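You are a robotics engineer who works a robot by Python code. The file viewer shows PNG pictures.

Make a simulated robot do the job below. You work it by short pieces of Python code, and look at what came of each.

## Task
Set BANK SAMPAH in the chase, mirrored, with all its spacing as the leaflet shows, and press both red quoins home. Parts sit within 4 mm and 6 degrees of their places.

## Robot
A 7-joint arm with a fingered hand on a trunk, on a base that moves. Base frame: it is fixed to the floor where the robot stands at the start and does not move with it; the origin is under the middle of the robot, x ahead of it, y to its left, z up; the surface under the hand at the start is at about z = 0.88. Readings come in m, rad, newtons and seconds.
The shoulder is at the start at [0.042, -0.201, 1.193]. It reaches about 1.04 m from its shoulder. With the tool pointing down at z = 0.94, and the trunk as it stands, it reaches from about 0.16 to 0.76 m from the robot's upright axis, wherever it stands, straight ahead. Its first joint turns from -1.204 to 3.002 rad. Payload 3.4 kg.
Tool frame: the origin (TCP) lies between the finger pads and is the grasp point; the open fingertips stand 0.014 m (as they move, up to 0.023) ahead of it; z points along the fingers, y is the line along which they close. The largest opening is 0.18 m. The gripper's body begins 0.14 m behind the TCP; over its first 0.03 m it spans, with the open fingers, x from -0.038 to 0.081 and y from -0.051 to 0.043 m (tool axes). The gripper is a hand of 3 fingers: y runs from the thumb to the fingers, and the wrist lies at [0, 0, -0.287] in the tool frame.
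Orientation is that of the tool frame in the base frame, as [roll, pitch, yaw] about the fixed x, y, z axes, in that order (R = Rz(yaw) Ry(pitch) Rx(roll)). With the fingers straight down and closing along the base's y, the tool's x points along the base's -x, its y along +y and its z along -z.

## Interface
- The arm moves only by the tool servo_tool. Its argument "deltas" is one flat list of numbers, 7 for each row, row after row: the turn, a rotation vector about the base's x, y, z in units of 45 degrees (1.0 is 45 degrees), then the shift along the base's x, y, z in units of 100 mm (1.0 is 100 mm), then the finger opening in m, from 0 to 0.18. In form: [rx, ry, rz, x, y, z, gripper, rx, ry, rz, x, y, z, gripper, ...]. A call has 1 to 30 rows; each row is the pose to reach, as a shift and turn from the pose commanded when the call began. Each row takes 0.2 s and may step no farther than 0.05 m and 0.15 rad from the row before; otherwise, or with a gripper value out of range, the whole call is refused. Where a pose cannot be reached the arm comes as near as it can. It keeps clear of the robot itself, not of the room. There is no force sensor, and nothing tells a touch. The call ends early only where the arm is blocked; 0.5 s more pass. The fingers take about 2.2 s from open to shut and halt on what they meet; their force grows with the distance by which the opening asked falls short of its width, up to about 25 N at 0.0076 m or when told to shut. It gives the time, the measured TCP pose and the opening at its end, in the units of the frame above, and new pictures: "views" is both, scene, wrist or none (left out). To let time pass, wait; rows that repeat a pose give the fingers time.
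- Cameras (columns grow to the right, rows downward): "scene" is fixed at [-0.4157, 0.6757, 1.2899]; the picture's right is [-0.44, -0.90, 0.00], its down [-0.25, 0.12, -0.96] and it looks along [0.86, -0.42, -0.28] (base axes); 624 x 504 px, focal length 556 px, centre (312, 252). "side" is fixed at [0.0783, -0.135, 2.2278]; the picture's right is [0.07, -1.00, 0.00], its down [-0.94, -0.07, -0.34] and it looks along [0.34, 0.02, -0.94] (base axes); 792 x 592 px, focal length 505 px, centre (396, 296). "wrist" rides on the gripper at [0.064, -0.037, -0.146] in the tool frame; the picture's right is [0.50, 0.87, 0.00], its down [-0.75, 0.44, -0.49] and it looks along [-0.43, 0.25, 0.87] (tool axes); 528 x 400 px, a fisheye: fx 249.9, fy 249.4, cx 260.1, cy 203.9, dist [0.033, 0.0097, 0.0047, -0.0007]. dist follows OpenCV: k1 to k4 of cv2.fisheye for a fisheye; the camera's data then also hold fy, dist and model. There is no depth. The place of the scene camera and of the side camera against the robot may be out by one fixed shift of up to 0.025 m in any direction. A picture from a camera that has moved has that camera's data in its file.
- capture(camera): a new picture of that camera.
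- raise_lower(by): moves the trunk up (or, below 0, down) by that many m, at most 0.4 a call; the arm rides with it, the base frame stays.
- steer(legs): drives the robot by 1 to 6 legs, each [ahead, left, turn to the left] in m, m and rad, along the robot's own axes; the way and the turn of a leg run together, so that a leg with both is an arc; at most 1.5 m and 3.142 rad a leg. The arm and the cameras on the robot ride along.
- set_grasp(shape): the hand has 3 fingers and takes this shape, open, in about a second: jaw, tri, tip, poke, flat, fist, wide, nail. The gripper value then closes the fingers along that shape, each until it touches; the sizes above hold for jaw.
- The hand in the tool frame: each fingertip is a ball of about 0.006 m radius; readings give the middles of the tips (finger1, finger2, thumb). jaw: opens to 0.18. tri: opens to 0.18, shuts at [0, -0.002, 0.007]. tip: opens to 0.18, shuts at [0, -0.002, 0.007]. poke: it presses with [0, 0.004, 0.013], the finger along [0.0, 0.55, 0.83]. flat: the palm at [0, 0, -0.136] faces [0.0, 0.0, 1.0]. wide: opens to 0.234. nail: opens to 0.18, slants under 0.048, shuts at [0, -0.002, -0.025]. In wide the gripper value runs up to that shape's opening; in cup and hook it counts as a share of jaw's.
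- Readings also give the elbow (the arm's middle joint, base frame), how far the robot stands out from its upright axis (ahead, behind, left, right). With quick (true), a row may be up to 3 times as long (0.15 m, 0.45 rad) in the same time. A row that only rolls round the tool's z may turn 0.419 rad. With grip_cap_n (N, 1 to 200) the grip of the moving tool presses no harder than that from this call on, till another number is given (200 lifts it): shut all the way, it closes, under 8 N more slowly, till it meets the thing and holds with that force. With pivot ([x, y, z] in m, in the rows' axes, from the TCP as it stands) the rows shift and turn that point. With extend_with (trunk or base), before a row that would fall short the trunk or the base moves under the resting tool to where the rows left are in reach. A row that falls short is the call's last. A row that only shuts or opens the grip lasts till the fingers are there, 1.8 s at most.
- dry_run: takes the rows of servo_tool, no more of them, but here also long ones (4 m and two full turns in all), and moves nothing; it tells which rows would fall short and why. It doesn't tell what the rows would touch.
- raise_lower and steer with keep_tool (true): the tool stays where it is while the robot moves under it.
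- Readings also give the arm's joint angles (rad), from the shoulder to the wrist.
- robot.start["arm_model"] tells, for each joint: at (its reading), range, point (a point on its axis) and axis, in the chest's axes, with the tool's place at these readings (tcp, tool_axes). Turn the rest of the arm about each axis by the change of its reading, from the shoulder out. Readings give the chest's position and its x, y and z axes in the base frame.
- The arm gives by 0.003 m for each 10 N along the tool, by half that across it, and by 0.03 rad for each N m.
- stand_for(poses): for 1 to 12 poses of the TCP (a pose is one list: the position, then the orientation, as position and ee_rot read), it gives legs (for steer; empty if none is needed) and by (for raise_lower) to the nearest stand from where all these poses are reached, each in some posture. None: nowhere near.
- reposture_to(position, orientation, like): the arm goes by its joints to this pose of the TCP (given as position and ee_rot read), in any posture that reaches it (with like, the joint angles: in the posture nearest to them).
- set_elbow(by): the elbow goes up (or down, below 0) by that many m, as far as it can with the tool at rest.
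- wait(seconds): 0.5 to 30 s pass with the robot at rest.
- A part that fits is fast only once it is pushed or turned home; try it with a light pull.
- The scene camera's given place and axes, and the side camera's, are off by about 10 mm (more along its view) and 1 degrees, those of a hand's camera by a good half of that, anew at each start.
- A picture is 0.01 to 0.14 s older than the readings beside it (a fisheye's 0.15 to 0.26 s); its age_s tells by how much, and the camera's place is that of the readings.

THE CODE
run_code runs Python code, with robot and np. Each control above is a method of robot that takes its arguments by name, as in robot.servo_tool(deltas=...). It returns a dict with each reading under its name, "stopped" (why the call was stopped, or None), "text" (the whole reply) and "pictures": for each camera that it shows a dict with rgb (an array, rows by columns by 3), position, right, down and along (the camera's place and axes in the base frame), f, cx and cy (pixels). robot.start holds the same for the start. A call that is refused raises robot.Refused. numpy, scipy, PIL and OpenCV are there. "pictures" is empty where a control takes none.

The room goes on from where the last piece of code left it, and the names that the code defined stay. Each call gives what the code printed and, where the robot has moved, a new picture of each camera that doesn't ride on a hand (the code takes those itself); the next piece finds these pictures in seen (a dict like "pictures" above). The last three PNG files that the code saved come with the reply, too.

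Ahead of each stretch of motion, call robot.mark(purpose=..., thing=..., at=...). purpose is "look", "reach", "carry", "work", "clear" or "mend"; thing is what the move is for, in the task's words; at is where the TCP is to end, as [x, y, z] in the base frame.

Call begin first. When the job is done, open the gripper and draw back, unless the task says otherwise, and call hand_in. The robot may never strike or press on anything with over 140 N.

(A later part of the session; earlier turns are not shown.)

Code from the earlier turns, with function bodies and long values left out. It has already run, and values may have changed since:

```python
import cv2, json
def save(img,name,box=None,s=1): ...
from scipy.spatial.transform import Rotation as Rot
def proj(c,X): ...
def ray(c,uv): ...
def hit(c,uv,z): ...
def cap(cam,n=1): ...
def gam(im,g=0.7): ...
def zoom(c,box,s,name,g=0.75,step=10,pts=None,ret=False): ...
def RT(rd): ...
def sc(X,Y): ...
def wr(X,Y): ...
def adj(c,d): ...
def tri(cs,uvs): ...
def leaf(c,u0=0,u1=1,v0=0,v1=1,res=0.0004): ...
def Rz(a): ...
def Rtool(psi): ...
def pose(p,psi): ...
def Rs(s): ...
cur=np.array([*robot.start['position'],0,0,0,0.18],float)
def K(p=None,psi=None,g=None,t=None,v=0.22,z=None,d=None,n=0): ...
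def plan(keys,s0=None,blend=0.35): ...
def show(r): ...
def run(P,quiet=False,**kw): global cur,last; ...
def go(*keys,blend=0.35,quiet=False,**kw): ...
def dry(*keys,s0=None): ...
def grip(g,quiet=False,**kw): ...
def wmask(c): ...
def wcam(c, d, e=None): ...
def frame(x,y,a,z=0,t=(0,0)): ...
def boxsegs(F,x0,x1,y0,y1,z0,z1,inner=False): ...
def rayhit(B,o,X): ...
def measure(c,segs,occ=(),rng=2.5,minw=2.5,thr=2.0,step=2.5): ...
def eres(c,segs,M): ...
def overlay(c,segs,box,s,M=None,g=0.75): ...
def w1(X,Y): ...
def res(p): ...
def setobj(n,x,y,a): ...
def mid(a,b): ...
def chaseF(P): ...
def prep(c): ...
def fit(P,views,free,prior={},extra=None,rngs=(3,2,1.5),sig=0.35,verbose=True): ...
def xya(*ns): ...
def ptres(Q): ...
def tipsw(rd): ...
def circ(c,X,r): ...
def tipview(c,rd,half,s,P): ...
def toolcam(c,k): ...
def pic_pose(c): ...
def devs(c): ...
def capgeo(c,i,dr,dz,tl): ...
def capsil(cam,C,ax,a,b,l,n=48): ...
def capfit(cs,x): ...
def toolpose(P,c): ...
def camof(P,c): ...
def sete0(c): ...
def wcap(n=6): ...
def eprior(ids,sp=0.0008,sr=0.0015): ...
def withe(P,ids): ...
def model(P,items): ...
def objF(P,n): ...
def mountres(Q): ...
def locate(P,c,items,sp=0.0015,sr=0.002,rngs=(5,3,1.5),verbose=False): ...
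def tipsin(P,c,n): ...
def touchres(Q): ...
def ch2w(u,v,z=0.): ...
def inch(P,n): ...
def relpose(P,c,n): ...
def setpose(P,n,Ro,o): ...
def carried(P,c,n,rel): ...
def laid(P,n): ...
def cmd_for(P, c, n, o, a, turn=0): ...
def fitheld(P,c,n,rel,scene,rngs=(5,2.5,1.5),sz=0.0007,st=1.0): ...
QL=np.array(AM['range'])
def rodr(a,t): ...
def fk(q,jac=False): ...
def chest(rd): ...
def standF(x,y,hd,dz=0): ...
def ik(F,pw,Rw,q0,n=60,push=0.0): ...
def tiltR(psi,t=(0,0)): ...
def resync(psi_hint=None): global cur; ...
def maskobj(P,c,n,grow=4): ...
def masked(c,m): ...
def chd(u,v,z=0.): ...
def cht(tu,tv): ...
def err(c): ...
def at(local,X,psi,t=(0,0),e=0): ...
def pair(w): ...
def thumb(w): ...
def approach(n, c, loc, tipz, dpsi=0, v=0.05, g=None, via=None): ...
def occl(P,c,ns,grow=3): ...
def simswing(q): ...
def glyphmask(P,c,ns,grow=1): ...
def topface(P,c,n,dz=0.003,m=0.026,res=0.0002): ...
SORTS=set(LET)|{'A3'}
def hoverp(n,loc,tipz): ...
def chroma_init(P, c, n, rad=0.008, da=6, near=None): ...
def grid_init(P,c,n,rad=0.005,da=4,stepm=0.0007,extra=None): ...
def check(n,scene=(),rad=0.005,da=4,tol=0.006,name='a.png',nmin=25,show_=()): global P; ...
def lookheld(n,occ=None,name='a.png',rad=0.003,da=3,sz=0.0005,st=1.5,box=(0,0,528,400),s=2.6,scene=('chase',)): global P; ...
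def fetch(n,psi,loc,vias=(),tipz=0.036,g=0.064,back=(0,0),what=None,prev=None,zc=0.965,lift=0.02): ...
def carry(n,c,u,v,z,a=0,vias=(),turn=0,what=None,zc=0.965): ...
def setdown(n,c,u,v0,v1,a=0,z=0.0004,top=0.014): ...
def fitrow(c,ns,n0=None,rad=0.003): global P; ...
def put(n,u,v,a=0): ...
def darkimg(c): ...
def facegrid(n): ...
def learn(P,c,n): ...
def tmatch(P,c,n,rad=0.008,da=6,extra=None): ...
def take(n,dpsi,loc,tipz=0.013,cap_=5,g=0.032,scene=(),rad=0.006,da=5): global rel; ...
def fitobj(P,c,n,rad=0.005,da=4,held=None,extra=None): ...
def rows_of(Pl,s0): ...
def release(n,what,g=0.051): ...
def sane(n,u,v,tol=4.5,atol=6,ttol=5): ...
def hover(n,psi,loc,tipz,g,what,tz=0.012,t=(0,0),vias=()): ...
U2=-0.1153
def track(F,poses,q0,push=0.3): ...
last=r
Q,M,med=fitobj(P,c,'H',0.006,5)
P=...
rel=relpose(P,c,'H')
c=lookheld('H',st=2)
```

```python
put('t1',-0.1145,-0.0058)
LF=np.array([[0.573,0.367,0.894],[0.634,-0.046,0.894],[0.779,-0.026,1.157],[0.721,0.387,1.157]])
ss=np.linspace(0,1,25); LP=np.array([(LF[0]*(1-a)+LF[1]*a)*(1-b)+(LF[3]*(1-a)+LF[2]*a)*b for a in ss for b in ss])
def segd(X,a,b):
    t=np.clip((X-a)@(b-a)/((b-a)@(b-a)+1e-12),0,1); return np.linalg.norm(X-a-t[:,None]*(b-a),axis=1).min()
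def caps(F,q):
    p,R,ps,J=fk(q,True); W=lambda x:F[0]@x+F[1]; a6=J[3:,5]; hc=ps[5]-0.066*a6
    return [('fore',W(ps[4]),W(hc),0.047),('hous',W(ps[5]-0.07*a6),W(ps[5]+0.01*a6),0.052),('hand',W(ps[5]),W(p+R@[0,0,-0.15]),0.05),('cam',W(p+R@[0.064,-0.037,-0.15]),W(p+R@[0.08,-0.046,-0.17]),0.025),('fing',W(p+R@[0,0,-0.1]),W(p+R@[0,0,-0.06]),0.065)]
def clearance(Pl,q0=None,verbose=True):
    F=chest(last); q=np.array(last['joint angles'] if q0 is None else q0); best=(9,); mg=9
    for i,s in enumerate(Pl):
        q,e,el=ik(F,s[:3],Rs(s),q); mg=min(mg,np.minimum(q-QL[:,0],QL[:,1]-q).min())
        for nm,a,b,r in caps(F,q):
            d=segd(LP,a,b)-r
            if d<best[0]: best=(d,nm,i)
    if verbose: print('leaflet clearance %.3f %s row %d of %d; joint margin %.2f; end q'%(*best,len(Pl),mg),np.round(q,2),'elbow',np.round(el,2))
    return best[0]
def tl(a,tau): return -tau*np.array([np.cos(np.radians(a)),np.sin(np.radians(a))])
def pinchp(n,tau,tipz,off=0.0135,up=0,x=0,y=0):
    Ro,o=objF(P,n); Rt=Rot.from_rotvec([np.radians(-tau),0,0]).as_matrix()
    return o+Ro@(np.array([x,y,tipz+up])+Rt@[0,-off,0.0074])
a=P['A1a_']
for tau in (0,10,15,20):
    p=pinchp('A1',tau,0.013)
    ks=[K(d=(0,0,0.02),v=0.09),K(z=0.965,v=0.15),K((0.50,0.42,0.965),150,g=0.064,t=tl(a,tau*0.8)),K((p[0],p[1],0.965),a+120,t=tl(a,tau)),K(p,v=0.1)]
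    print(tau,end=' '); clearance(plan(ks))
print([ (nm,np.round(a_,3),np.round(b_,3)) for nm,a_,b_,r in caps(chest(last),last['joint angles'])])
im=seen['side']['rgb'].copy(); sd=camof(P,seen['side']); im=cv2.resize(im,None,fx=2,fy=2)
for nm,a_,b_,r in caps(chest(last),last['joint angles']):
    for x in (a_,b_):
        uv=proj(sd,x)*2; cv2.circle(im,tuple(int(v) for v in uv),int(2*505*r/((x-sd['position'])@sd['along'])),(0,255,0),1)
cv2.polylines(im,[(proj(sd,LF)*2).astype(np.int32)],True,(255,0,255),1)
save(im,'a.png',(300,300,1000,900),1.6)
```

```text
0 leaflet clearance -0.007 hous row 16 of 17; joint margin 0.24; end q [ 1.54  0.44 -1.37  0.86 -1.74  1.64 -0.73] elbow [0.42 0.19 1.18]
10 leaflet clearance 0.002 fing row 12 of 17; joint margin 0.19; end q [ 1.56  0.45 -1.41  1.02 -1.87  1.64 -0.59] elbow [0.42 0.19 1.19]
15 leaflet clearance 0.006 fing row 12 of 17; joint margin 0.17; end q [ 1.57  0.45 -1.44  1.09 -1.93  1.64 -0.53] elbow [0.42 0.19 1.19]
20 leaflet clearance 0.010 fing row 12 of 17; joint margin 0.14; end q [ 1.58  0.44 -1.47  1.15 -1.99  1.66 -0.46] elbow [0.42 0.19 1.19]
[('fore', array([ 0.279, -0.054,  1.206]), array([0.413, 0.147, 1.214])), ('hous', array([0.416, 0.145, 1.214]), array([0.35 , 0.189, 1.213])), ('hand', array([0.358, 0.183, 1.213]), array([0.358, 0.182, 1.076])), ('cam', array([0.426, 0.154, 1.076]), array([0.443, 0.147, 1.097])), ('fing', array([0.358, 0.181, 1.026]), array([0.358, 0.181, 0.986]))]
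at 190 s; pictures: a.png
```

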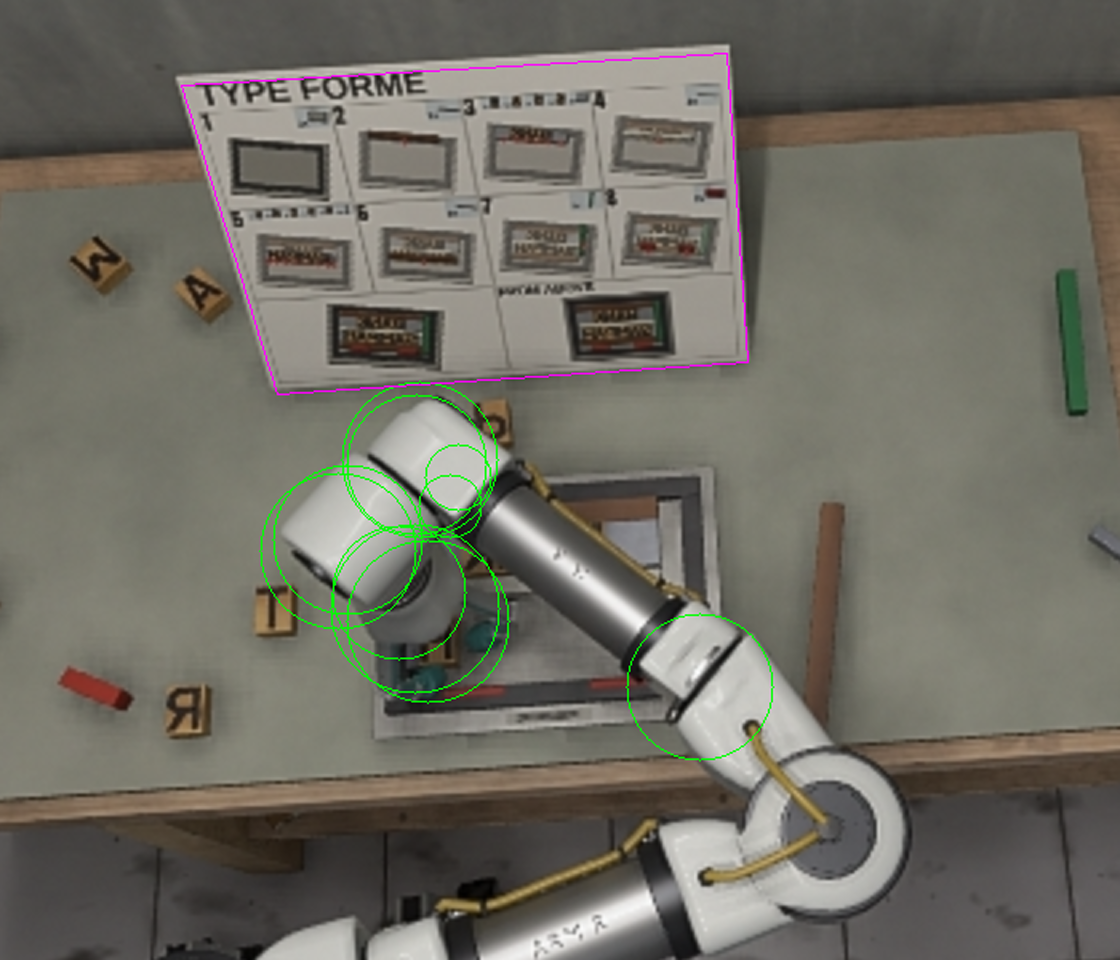

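```python
def caps(F,q,w=0.064):
    p,R,ps,J=fk(q,True); W=lambda x:F[0]@x+F[1]; a6=J[3:,5]; hc=ps[5]-0.066*a6
    L=[('fore',W(ps[4]),W(hc),0.047),('hous',W(ps[5]-0.07*a6),W(ps[5]+0.01*a6),0.052),('hand',W(ps[5]),W(p+R@[0,0,-0.15]),0.05),('cam',W(p+R@[0.064,-0.037,-0.15]),W(p+R@[0.08,-0.046,-0.17]),0.025)]
    for an in (30,150,270):
        d=np.array([np.cos(np.radians(an)),np.sin(np.radians(an)),0]); kn=W(p+R@(0.062*d+[0,0,-0.06]))
        L+=[('fing',kn,W(p+R@(0.038*d+[0,0,0.007])),0.012),('fing',kn,W(p+R@(0.035*d+[0,0,-0.14])),0.012)]
    return L
def dryok(Pl):
    t=robot.dry_run(deltas=rows_of(Pl[np.unique(np.round(np.linspace(0,len(Pl)-1,min(len(Pl),30))).astype(int))],cur))['text']
    if not t.startswith('every row'): print(t); raise RuntimeError('reach')
def rott(psi): return (Rz(psi-cur[3])[:2,:2]@cur[4:6])
def poly(pts,step=0.06):
    # resample a polyline; gives points and their share of the length
    pts=[np.array(p,float) for p in pts]; out=[]
    for a,b in zip(pts,pts[1:]):
        m=max(1,int(np.ceil(np.linalg.norm((b-a)[:2])/step))); out+=[a+(b-a)*(i+1)/m for i in range(m)]
    L=np.cumsum([np.linalg.norm((b-a)[:2]) for a,b in zip([pts[0]]+out,out)]); return out,L/L[-1]
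def fetchplan(n,psi,tau=0,vias=(),g=0.064,zc=0.965,lift=0.02,tipz=0.013,up=0.023,off=0.0135):
    p=pinchp(n,tau,tipz,off=off,up=up); t1=tl(P[n+'a_'],tau); t0=cur[4:6].copy(); ps0=cur[3]
    ks=[K(d=(0,0,lift),v=0.09),K(z=zc,v=0.15)]
    pts,fr=poly([[cur[0],cur[1],zc]]+list(vias)+[[p[0],p[1],zc]])
    ks+=[K(v,ps0+(psi-ps0)*f,g=g,t=t0+(t1-t0)*min(1,f*1.25)) for v,f in zip(pts,fr)]+[K(p,v=0.1)]
    return plan(ks),p-[0,0,up]
def fetch2(n,psi,what,**kw):
    Pl,p=fetchplan(n,psi,**kw); dryok(Pl)
    if clearance(Pl)<0.012: raise RuntimeError('leaflet')
    robot.mark(purpose='reach',thing=what,at=p.tolist()); return run(Pl)
def approach2(n,c,tau,tipz,dpsi,v=0.05,off=0.0135,x=0,y=0,g=None):
    X=pinchp(n,tau,tipz,off=off,x=x,y=y); R,_=toolpose(P,c); R0=Rot.from_rotvec(np.radians([-cur[4],-cur[5],0])).as_matrix()@R
    psi_true=np.degrees(np.arctan2(-R0[0,1],R0[1,1])); d=(P[n+'a_']+dpsi-psi_true+180)%360-180
    psi=cur[3]+(d if abs(d)>0.7 else 0)
    return go(K(X-err(c),psi,t=tl(P[n+'a_'],tau),v=v,g=g),blend=0.25,quiet=True)
def take2(n,dpsi,tau=0,tipz=0.013,cap_=5,g=0.032,rad=0.006,da=5,**kw):
    global rel
    c=check(n,(),rad=rad,da=da,name='a.png',tol=rad+0.001)
    if n in SORTS: learn(P,c,n)
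    approach2(n,c,tau,tipz,dpsi,**kw); grip(g,grip_cap_n=cap_)
    c=check(n,(),name='b.png',tol=0.010,rad=0.008); rel=relpose(P,c,n); return c
def carryplan(n,c,u,v,z,a=0,vias=(),turn=0,zc=0.965):
    p,psi=cmd_for(P,c,n,ch2w(u,v,z),P['ca']+a,turn); zc=max(zc,p[2]+0.01); ps0=cur[3]
    pts,fr=poly([[cur[0],cur[1],zc]]+list(vias)+[[p[0],p[1],zc]],0.04)
    ks=[K(d=(0,0,0.012),v=0.06),K(z=zc,v=0.14)]+[K(v_,ps0+(psi-ps0)*f,t=rott(ps0+(psi-ps0)*f)) for v_,f in zip(pts,fr)]+[K(p,v=0.08)]
    return plan(ks),p-[0,0,z]
def carry2(n,c,u,v,z,what,**kw):
    Pl,p=carryplan(n,c,u,v,z,**kw); dryok(Pl)
    if clearance(Pl)<0.012: raise RuntimeError('leaflet')
    robot.mark(purpose='carry',thing=what,at=p.tolist()); return run(Pl)
def setdown(n,c,u,v0,v1,a=0,z=0.0004):
    p0,psi=cmd_for(P,c,n,ch2w(u,v0,z),P['ca']+a); p1=p0+chd(0,v1-v0)
    if abs(psi-cur[3])<0.7: psi=cur[3]
    ks=[K(p0+chd(0,0,cur[2]-p0[2]-0.004),psi,t=rott(psi),v=0.03),K(p0+chd(0,0,0.0003),v=0.05),K(p1,v=0.025)]
    return go(*ks,blend=0.2)
for tau in (15,18,22):
    Pl,p=fetchplan('A1',P['A1a_']+120,tau,vias=[(0.48,0.42,0.965),(0.60,0.475,0.965)],up=0); print(tau,end=' '); clearance(Pl)
dryok(Pl)
```

```text
15 leaflet clearance 0.036 fing row 13 of 18; joint margin 0.17; end q [ 1.58  0.45 -1.44  1.09 -1.93  1.64 -0.52] elbow [0.42 0.19 1.19]
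18 leaflet clearance 0.038 fing row 13 of 18; joint margin 0.15; end q [ 1.58  0.44 -1.46  1.12 -1.96  1.65 -0.49] elbow [0.42 0.19 1.19]
22 leaflet clearance 0.040 fing row 14 of 18; joint margin 0.13; end q [ 1.59  0.43 -1.49  1.17 -2.01  1.66 -0.44] elbow [0.42 0.19 1.2 ]
at 190 s; pictures: scene, side
```

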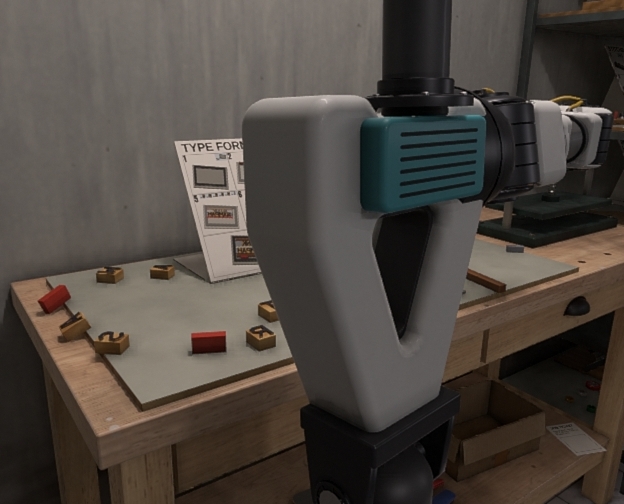

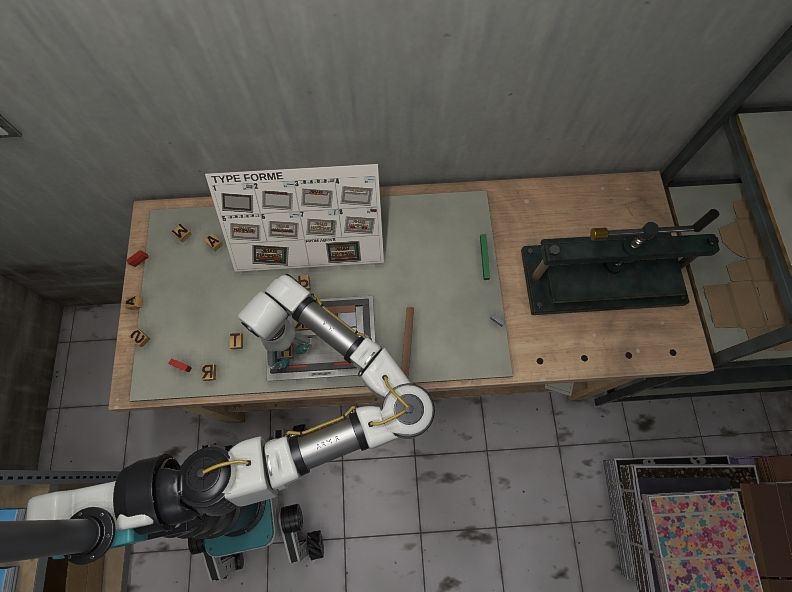

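```python
release('H','sort H')
fetch2('A1',P['A1a_']+120,'sort A',tau=15,vias=[(0.48,0.42,0.965),(0.60,0.475,0.965)])
c=check('A1',(),rad=0.007,da=5,tol=0.008)
save(c['rgb'],'b.png',s=2.4)
```

```text
leaflet clearance 0.036 fing row 13 of 16; joint margin 0.17; end q [ 1.61  0.45 -1.43  1.09 -1.91  1.67 -0.53] elbow [0.42 0.19 1.2 ]
t 194.9 pos [0.6694 0.4377 0.9419] err mm [ 0.  -2.2  1.2] rot err deg [ 0.06 -0.18  0.11] w 0.0643 stop None
   tips [[0.0329, 0.0189, 0.0067], [-0.0326, 0.0194, 0.0069], [-0.0001, -0.0382, 0.0066]] q [1.679, 0.466, -1.541, 1.122, -1.826, 1.635, -0.499]
view 54 [[0.0, -2.2, 1.2, 1.1, -3.1, 1.9], [-1.7, -1.8, 1.1, 2.8, -2.5, 0.8]]
A1 n 60 med 0.41 shift 0.4 mm at [ 0.6604  0.4467 51.3308] tips [[-1.4, -49.7, 51.0], [-34.2, 5.0, 36.1], [31.9, 5.3, 36.4], [-1.2, -11.3, 47.6]]
at 195 s; pictures: scene, side, a.png, b.png
```

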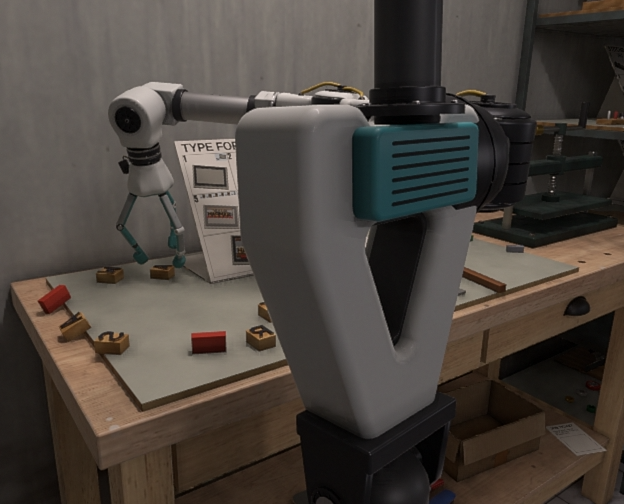

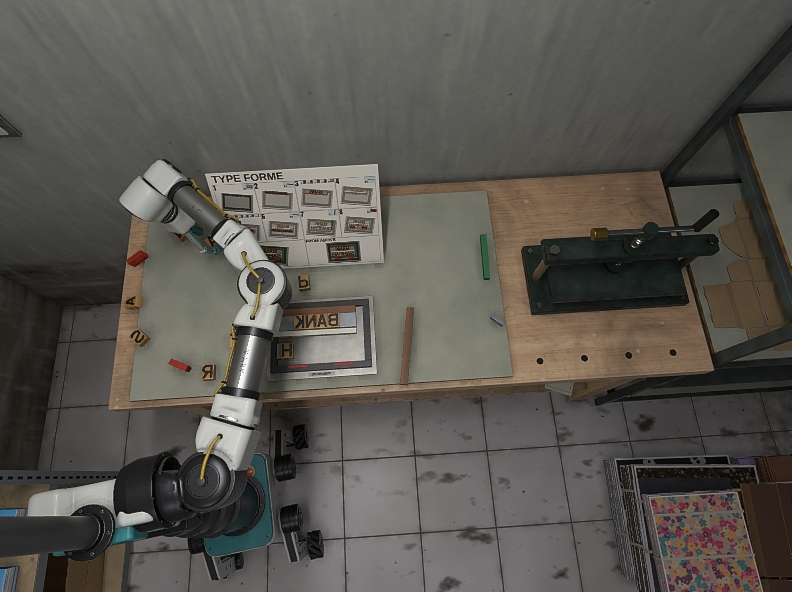

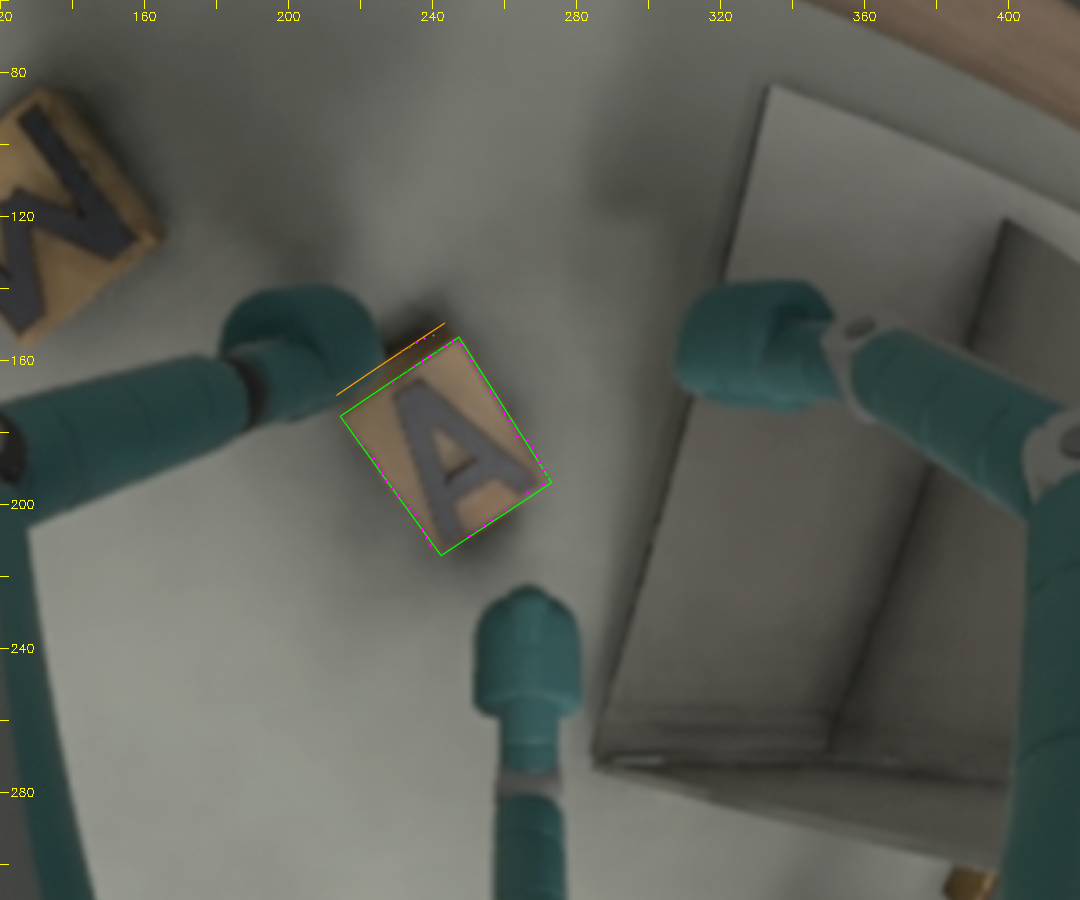

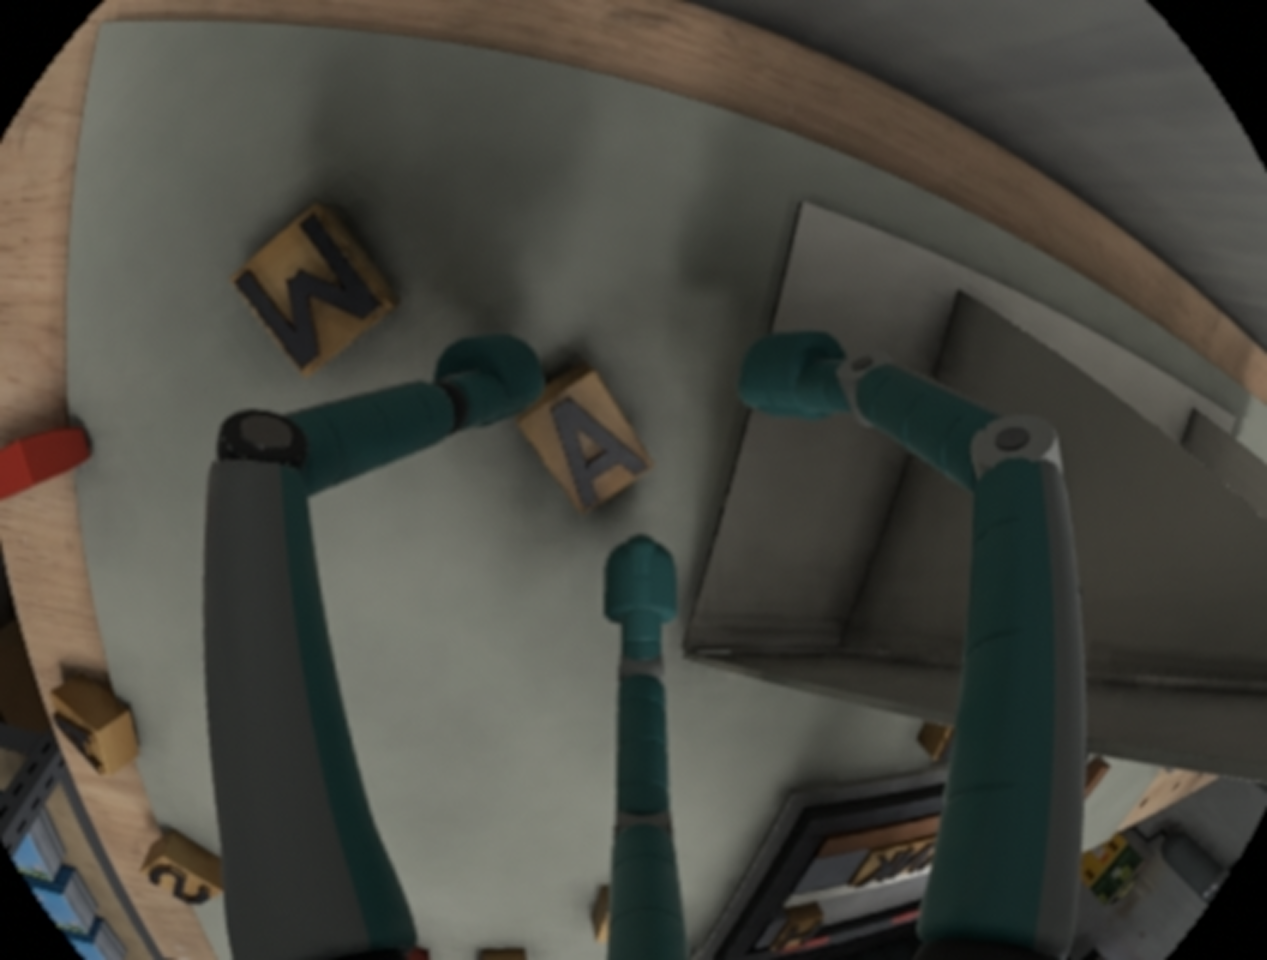

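```python
learn(P,c,'A1')
approach2('A1',c,15,0.013,120); grip(0.032,grip_cap_n=5)
c=check('A1',(),name='b.png',tol=0.010,rad=0.008); rel=relpose(P,c,'A1')
```

```text
t 197.4 pos [0.6715 0.4399 0.9166] err mm [ 1.5 -1.1 -0.1] rot err deg [-0.03 -0.23  0.1 ] w 0.0382 stop None
   tips [[0.0146, 0.0092, 0.0044], [-0.0226, 0.0154, 0.0071], [0.0003, -0.0263, 0.0073]] q [1.648, 0.459, -1.552, 1.114, -1.841, 1.602, -0.492]
view 55 [[1.5, -1.1, -0.1, -0.5, -4.1, 1.7], [0.5, -1.2, 0.7, 1.0, -4.6, 1.7]]
  glyph match 0.99 A1 n 54 med 0.22 shift 2.5 mm at [ 0.6623  0.4452 54.2719] tips [[-1.0, -27.0, 23.3], [-23.4, 1.7, 13.0], [24.2, -0.0, 12.8], [0.6, -9.3, 23.1]]
at 197 s; pictures: scene, side, b.png
```

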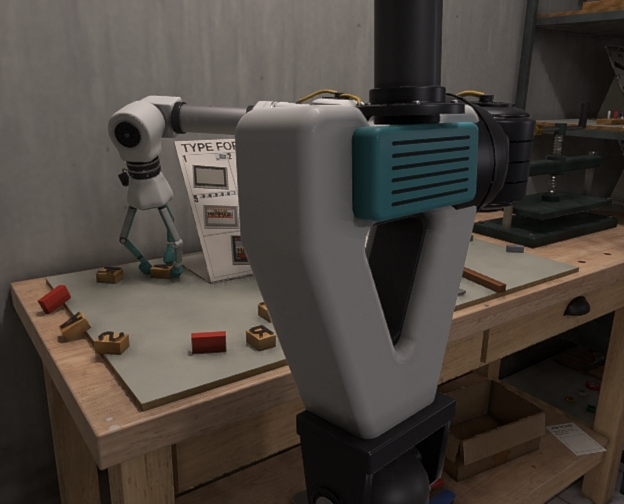

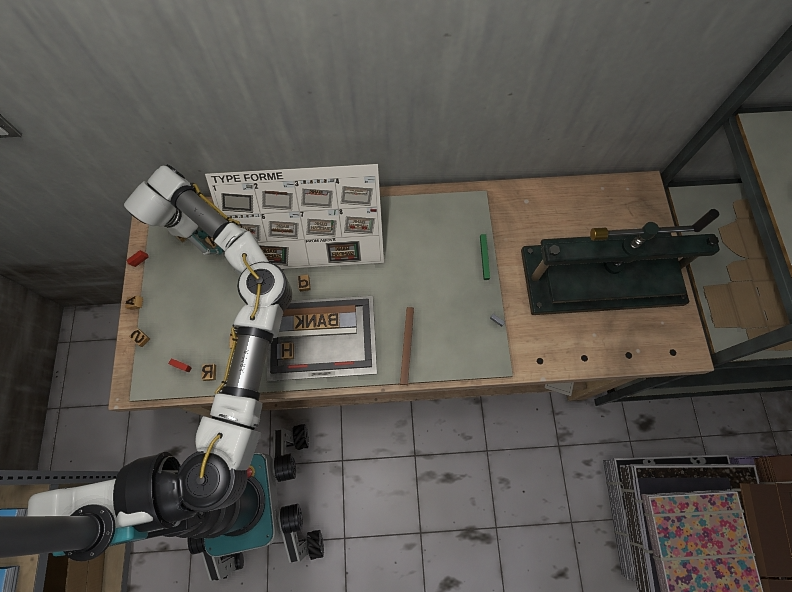

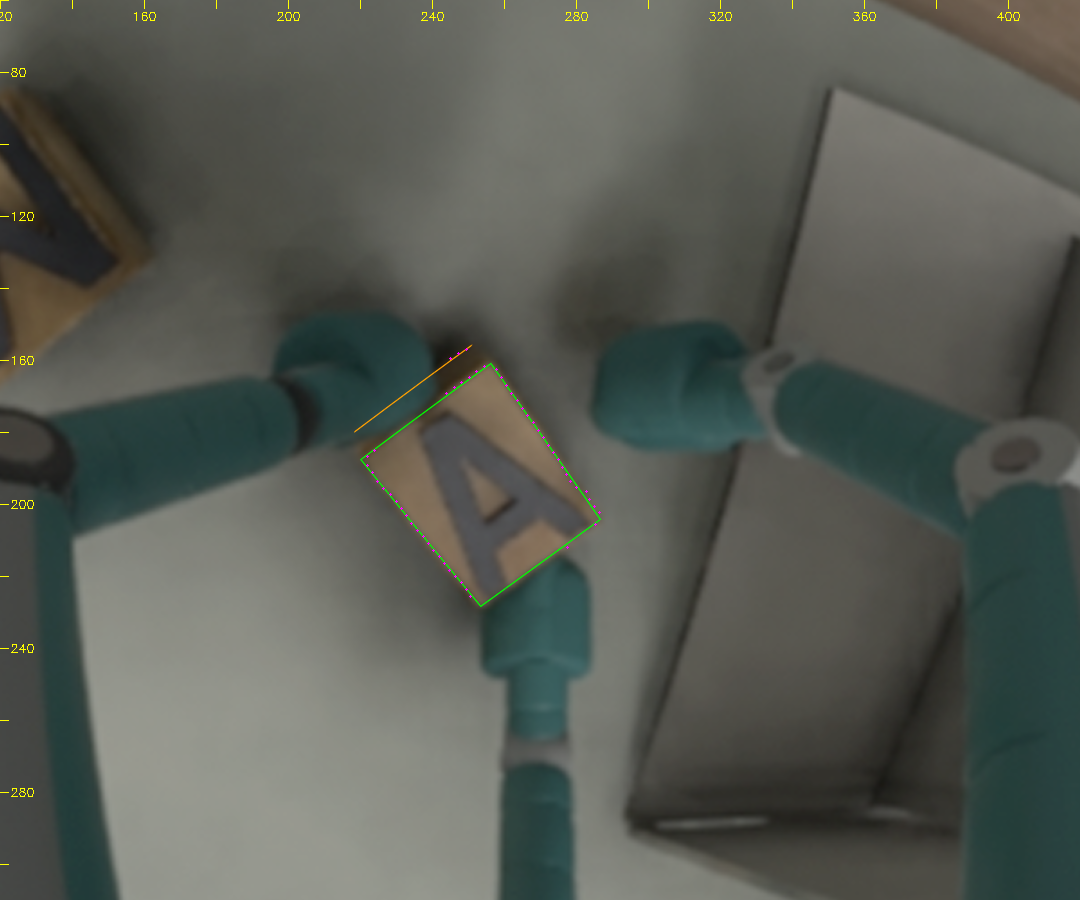

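```python
carry2('A1',c,U2,-0.062,0.026,'sort A',vias=[(0.60,0.47,0.965),(0.48,0.42,0.965)])
c=lookheld('A1',st=2); sane('A1',U2,-0.062); rel=relpose(P,c,'A1'); fitrow(c,['H','t1','wh'],'A1')
```

```text
leaflet clearance 0.036 fing row 3 of 17; joint margin 0.11; end q [ 1.66  1.42 -1.48  2.23 -1.65  1.87  0.46] elbow [ 0.22 -0.11  1.21]
t 201.3 pos [0.3657 0.1429 0.9516] err mm [ 0.7 -1.4  0.1] rot err deg [-0.41  0.18 -0.  ] w 0.0398 stop None
   tips [[0.0146, 0.0092, 0.0044], [-0.024, 0.0149, 0.0076], [0.0003, -0.0263, 0.0073]] q [1.73, 1.396, -1.592, 2.232, -1.655, 1.854, 0.485]
view 56 [[0.7, -1.4, 0.1, -7.2, 3.1, -0.1], [-2.3, -3.4, 0.8, -5.1, 0.7, 1.0]]
n 208 tool err mm/mrad [-1.  -1.2  3.6 -1.3  0.7 -0.7]
  glyph match 0.98 A1 n 52 med 0.14 in chase [-117.   -62.3   29.2   -1.7] tilt [0.8 0.3] tips [[0.1, -26.7, 23.7], [-23.3, 2.5, 12.1], [24.5, 0.7, 12.8], [1.2, -9.0, 23.2]]
  glyph match 0.95 H 15 0.56 [-115.5  -27.     0.     0.3]
t1 29 0.08 [-115.2   -6.     0.     0.4]
wh 35 0.06 [ -69.3 -105.6    0.    -0.8]
at 201 s; pictures: scene, side, a.png
```

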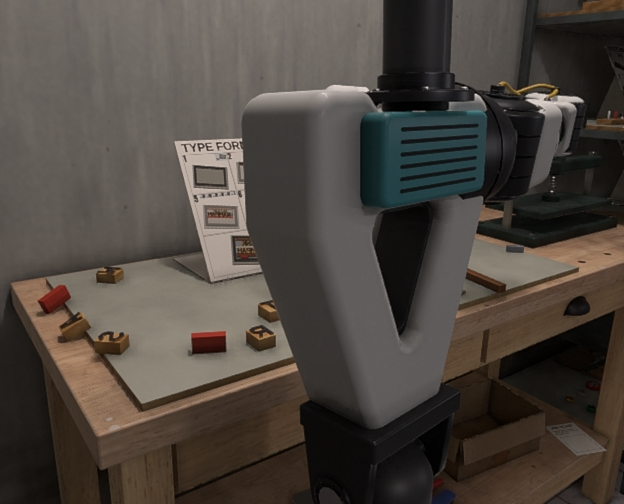

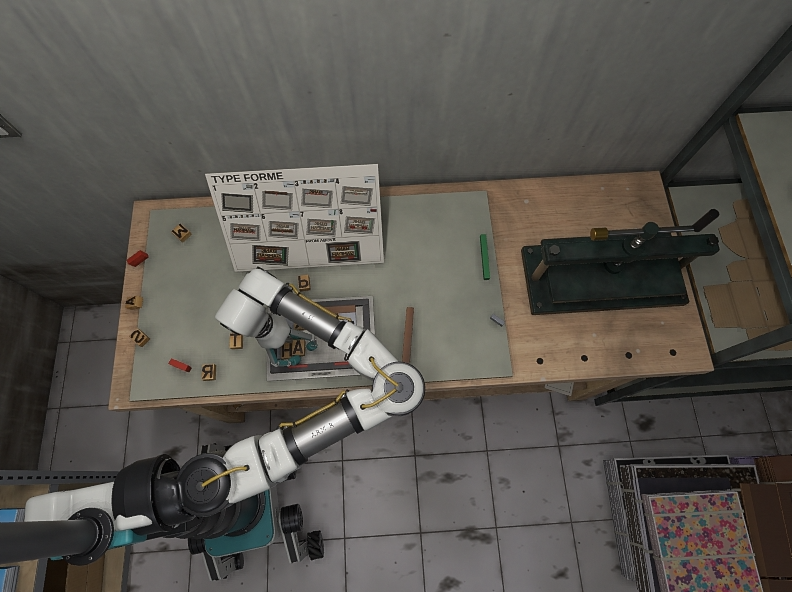

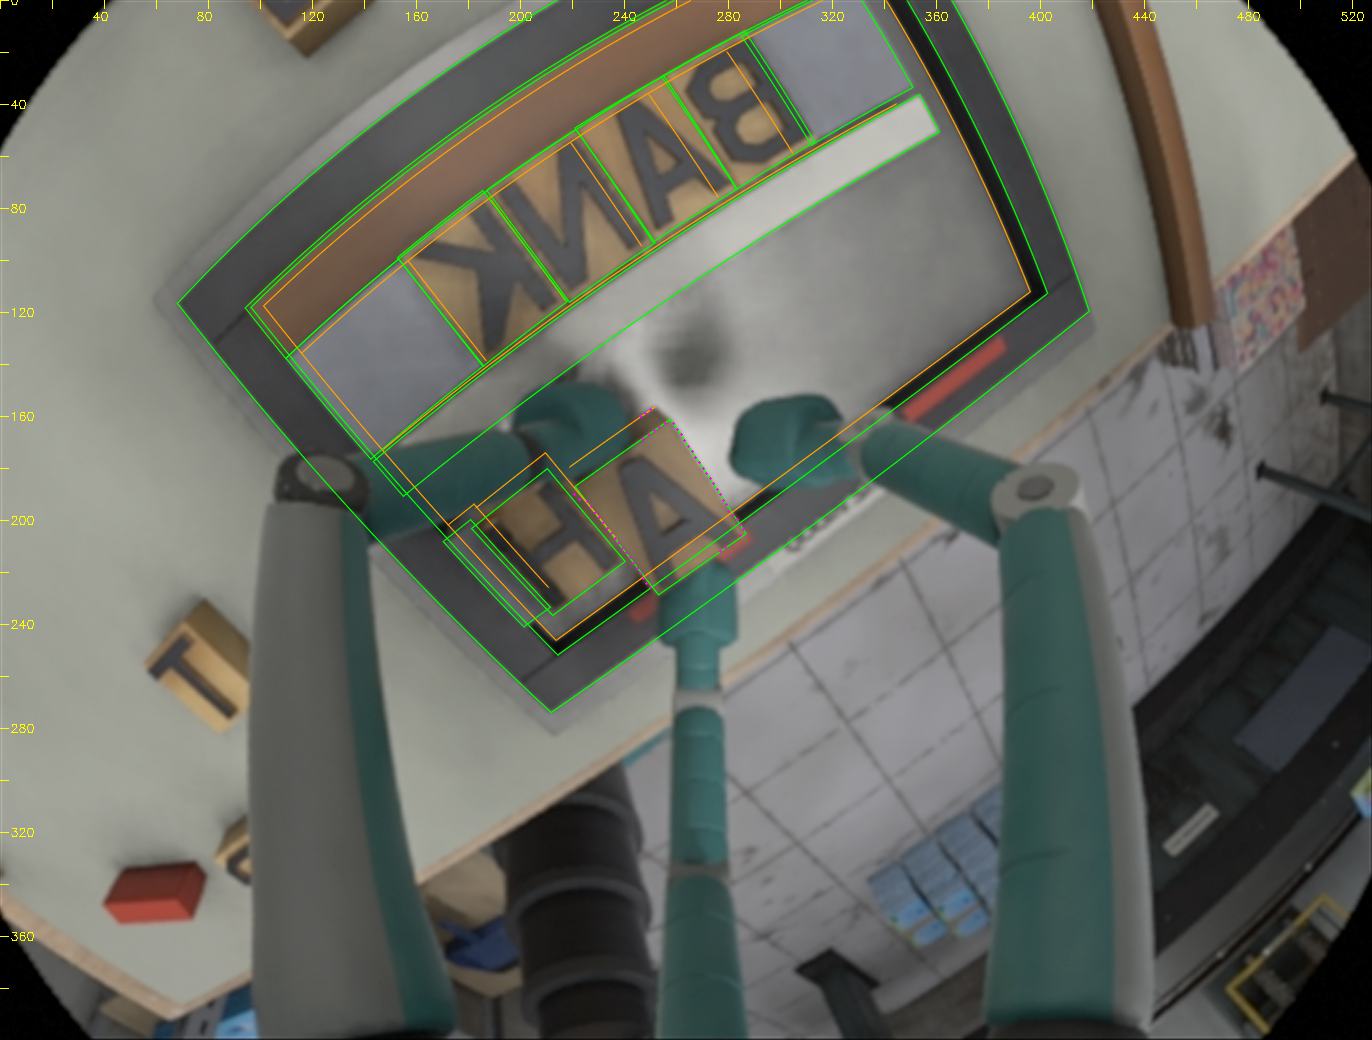

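```python
setdown('A1',c,U2,-0.0612,-0.0537,z=0.0015)
c=lookheld('A1',st=2); fitrow(c,['H','t1'],'A1')
```

```text
t 202.9 pos [0.3649 0.151  0.9232] err mm [-0.9 -2.1 -0.7] rot err deg [-0.23  0.1  -0.15] w 0.0395 stop None
   tips [[0.0146, 0.0092, 0.0044], [-0.0221, 0.0158, 0.0066], [0.0009, -0.0258, 0.0069]] q [1.67, 1.372, -1.618, 2.241, -1.709, 1.796, 0.501]
view 57 [[-0.9, -2.1, -0.7, -3.9, 1.8, -2.6], [-2.4, -2.0, -0.9, -5.3, 2.6, -2.4]]
n 202 tool err mm/mrad [-0.9 -2.5 -0.2 -4.5  2.  -4.3]
  glyph match 0.98 A1 n 51 med 0.15 in chase [-116.   -57.    -2.3    0.1] tilt [2.3 0.7] tips [[0.5, -24.1, 24.4], [-22.5, 3.2, 13.5], [25.0, 2.3, 13.3], [1.8, -6.4, 23.4]]
  glyph match 0.98 H 31 0.46 [-115.8  -27.     0.     0.5]
t1 37 0.13 [-115.4   -5.9    0.     0.5]
at 203 s; pictures: scene, side, a.png
```

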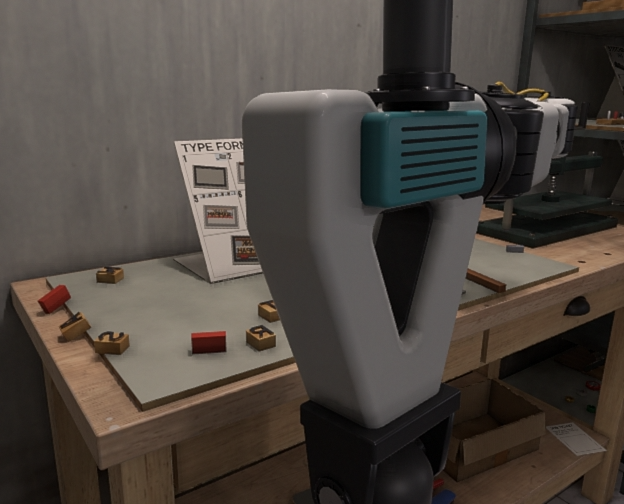

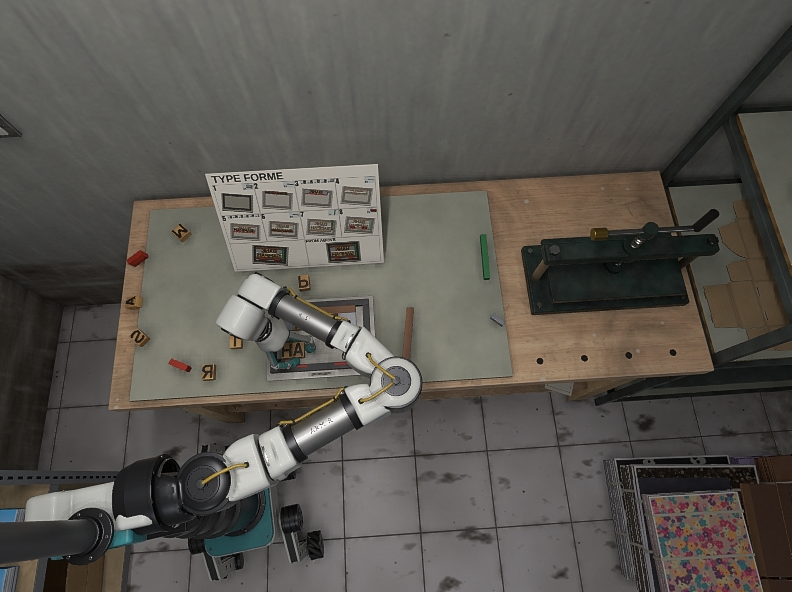

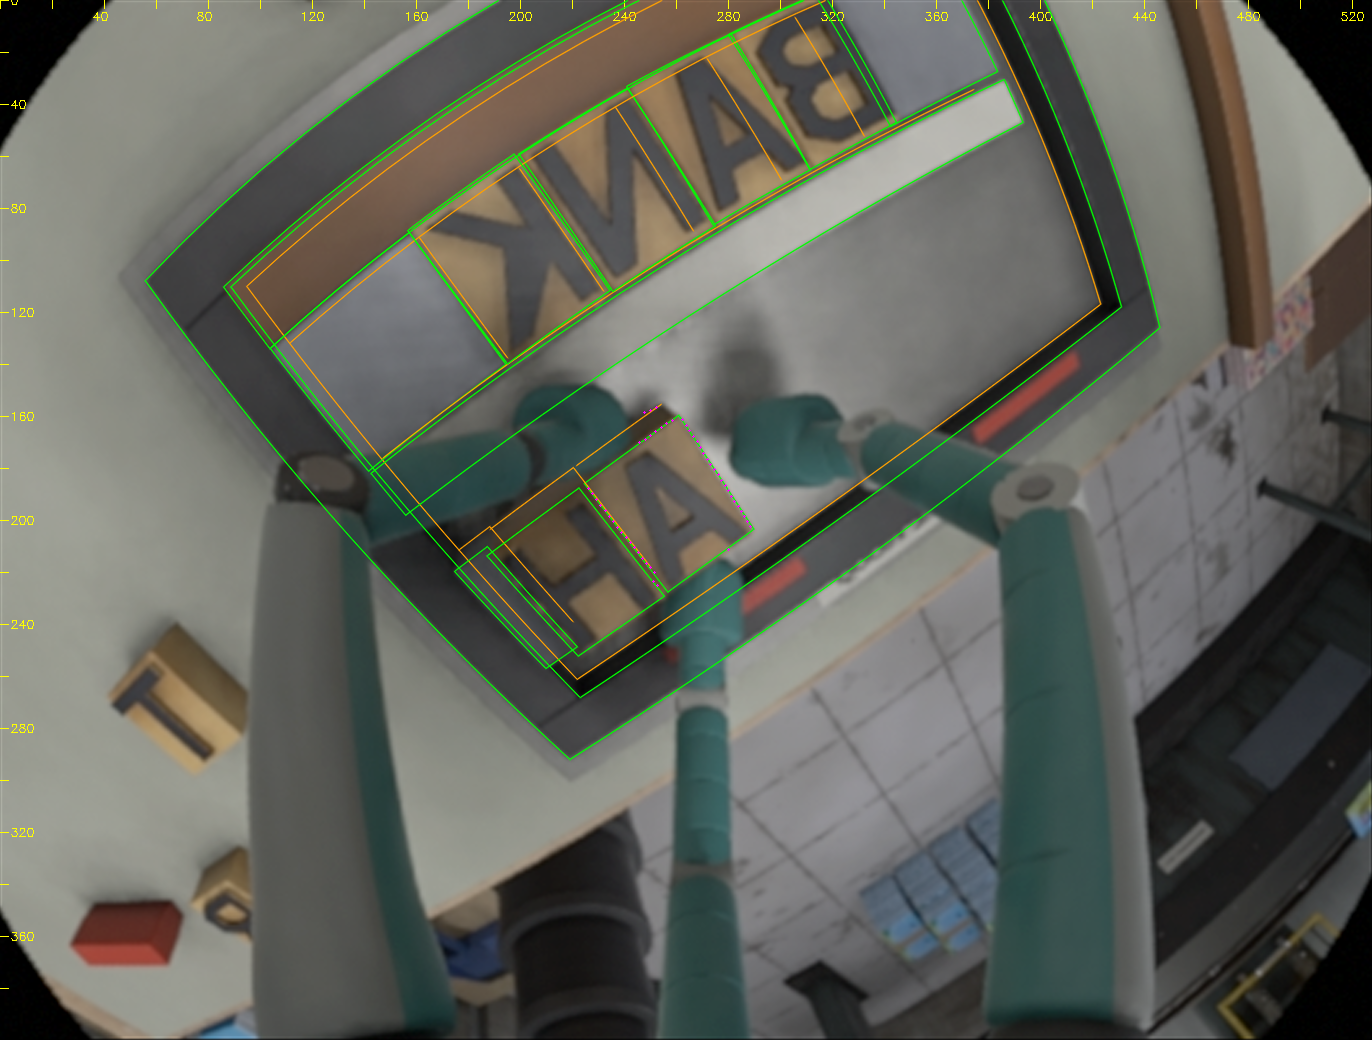

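```python
Pl,p=fetchplan('Pp',P['Ppa_'],0,g=0.061,up=0); clearance(Pl)
release('A1','sort A')
fetch2('Pp',P['Ppa_'],'sort P',g=0.061)
c=check('Pp',(),rad=0.007,da=5,tol=0.008)
save(c['rgb'],'b.png',s=2.4)
```

```text
leaflet clearance 0.006 fing row 14 of 15; joint margin 0.16; end q [ 1.62  1.18 -1.58  1.57 -1.57  1.55 -1.13] elbow [ 0.3  -0.06  1.21]
leaflet clearance 0.016 fing row 13 of 14; joint margin 0.16; end q [ 1.66  1.18 -1.57  1.57 -1.56  1.6  -1.13] elbow [ 0.29 -0.06  1.21]
t 207.2 pos [0.5519 0.1842 0.9362] err mm [-1.3 -0.5 -1.2] rot err deg [-0.08 -0.08 -0.  ] w 0.0605 stop None
   tips [[0.0324, 0.0184, 0.0073], [-0.0318, 0.0182, 0.007], [0.0, -0.0375, 0.0068]] q [1.66, 1.189, -1.573, 1.599, -1.566, 1.597, -1.117]
view 58 [[-1.3, -0.5, -1.2, -1.3, -1.3, -0.1], [-3.4, -0.9, -1.1, -0.3, -0.1, 1.8]]
Pp n 86 med 0.17 shift 0.8 mm at [  0.5555   0.1718 192.8512] tips [[-31.1, 5.0, 35.6], [33.1, 5.2, 35.9], [1.6, -50.7, 36.0], [1.4, -13.2, 42.9]]
at 207 s; pictures: scene, side, a.png, b.png
```

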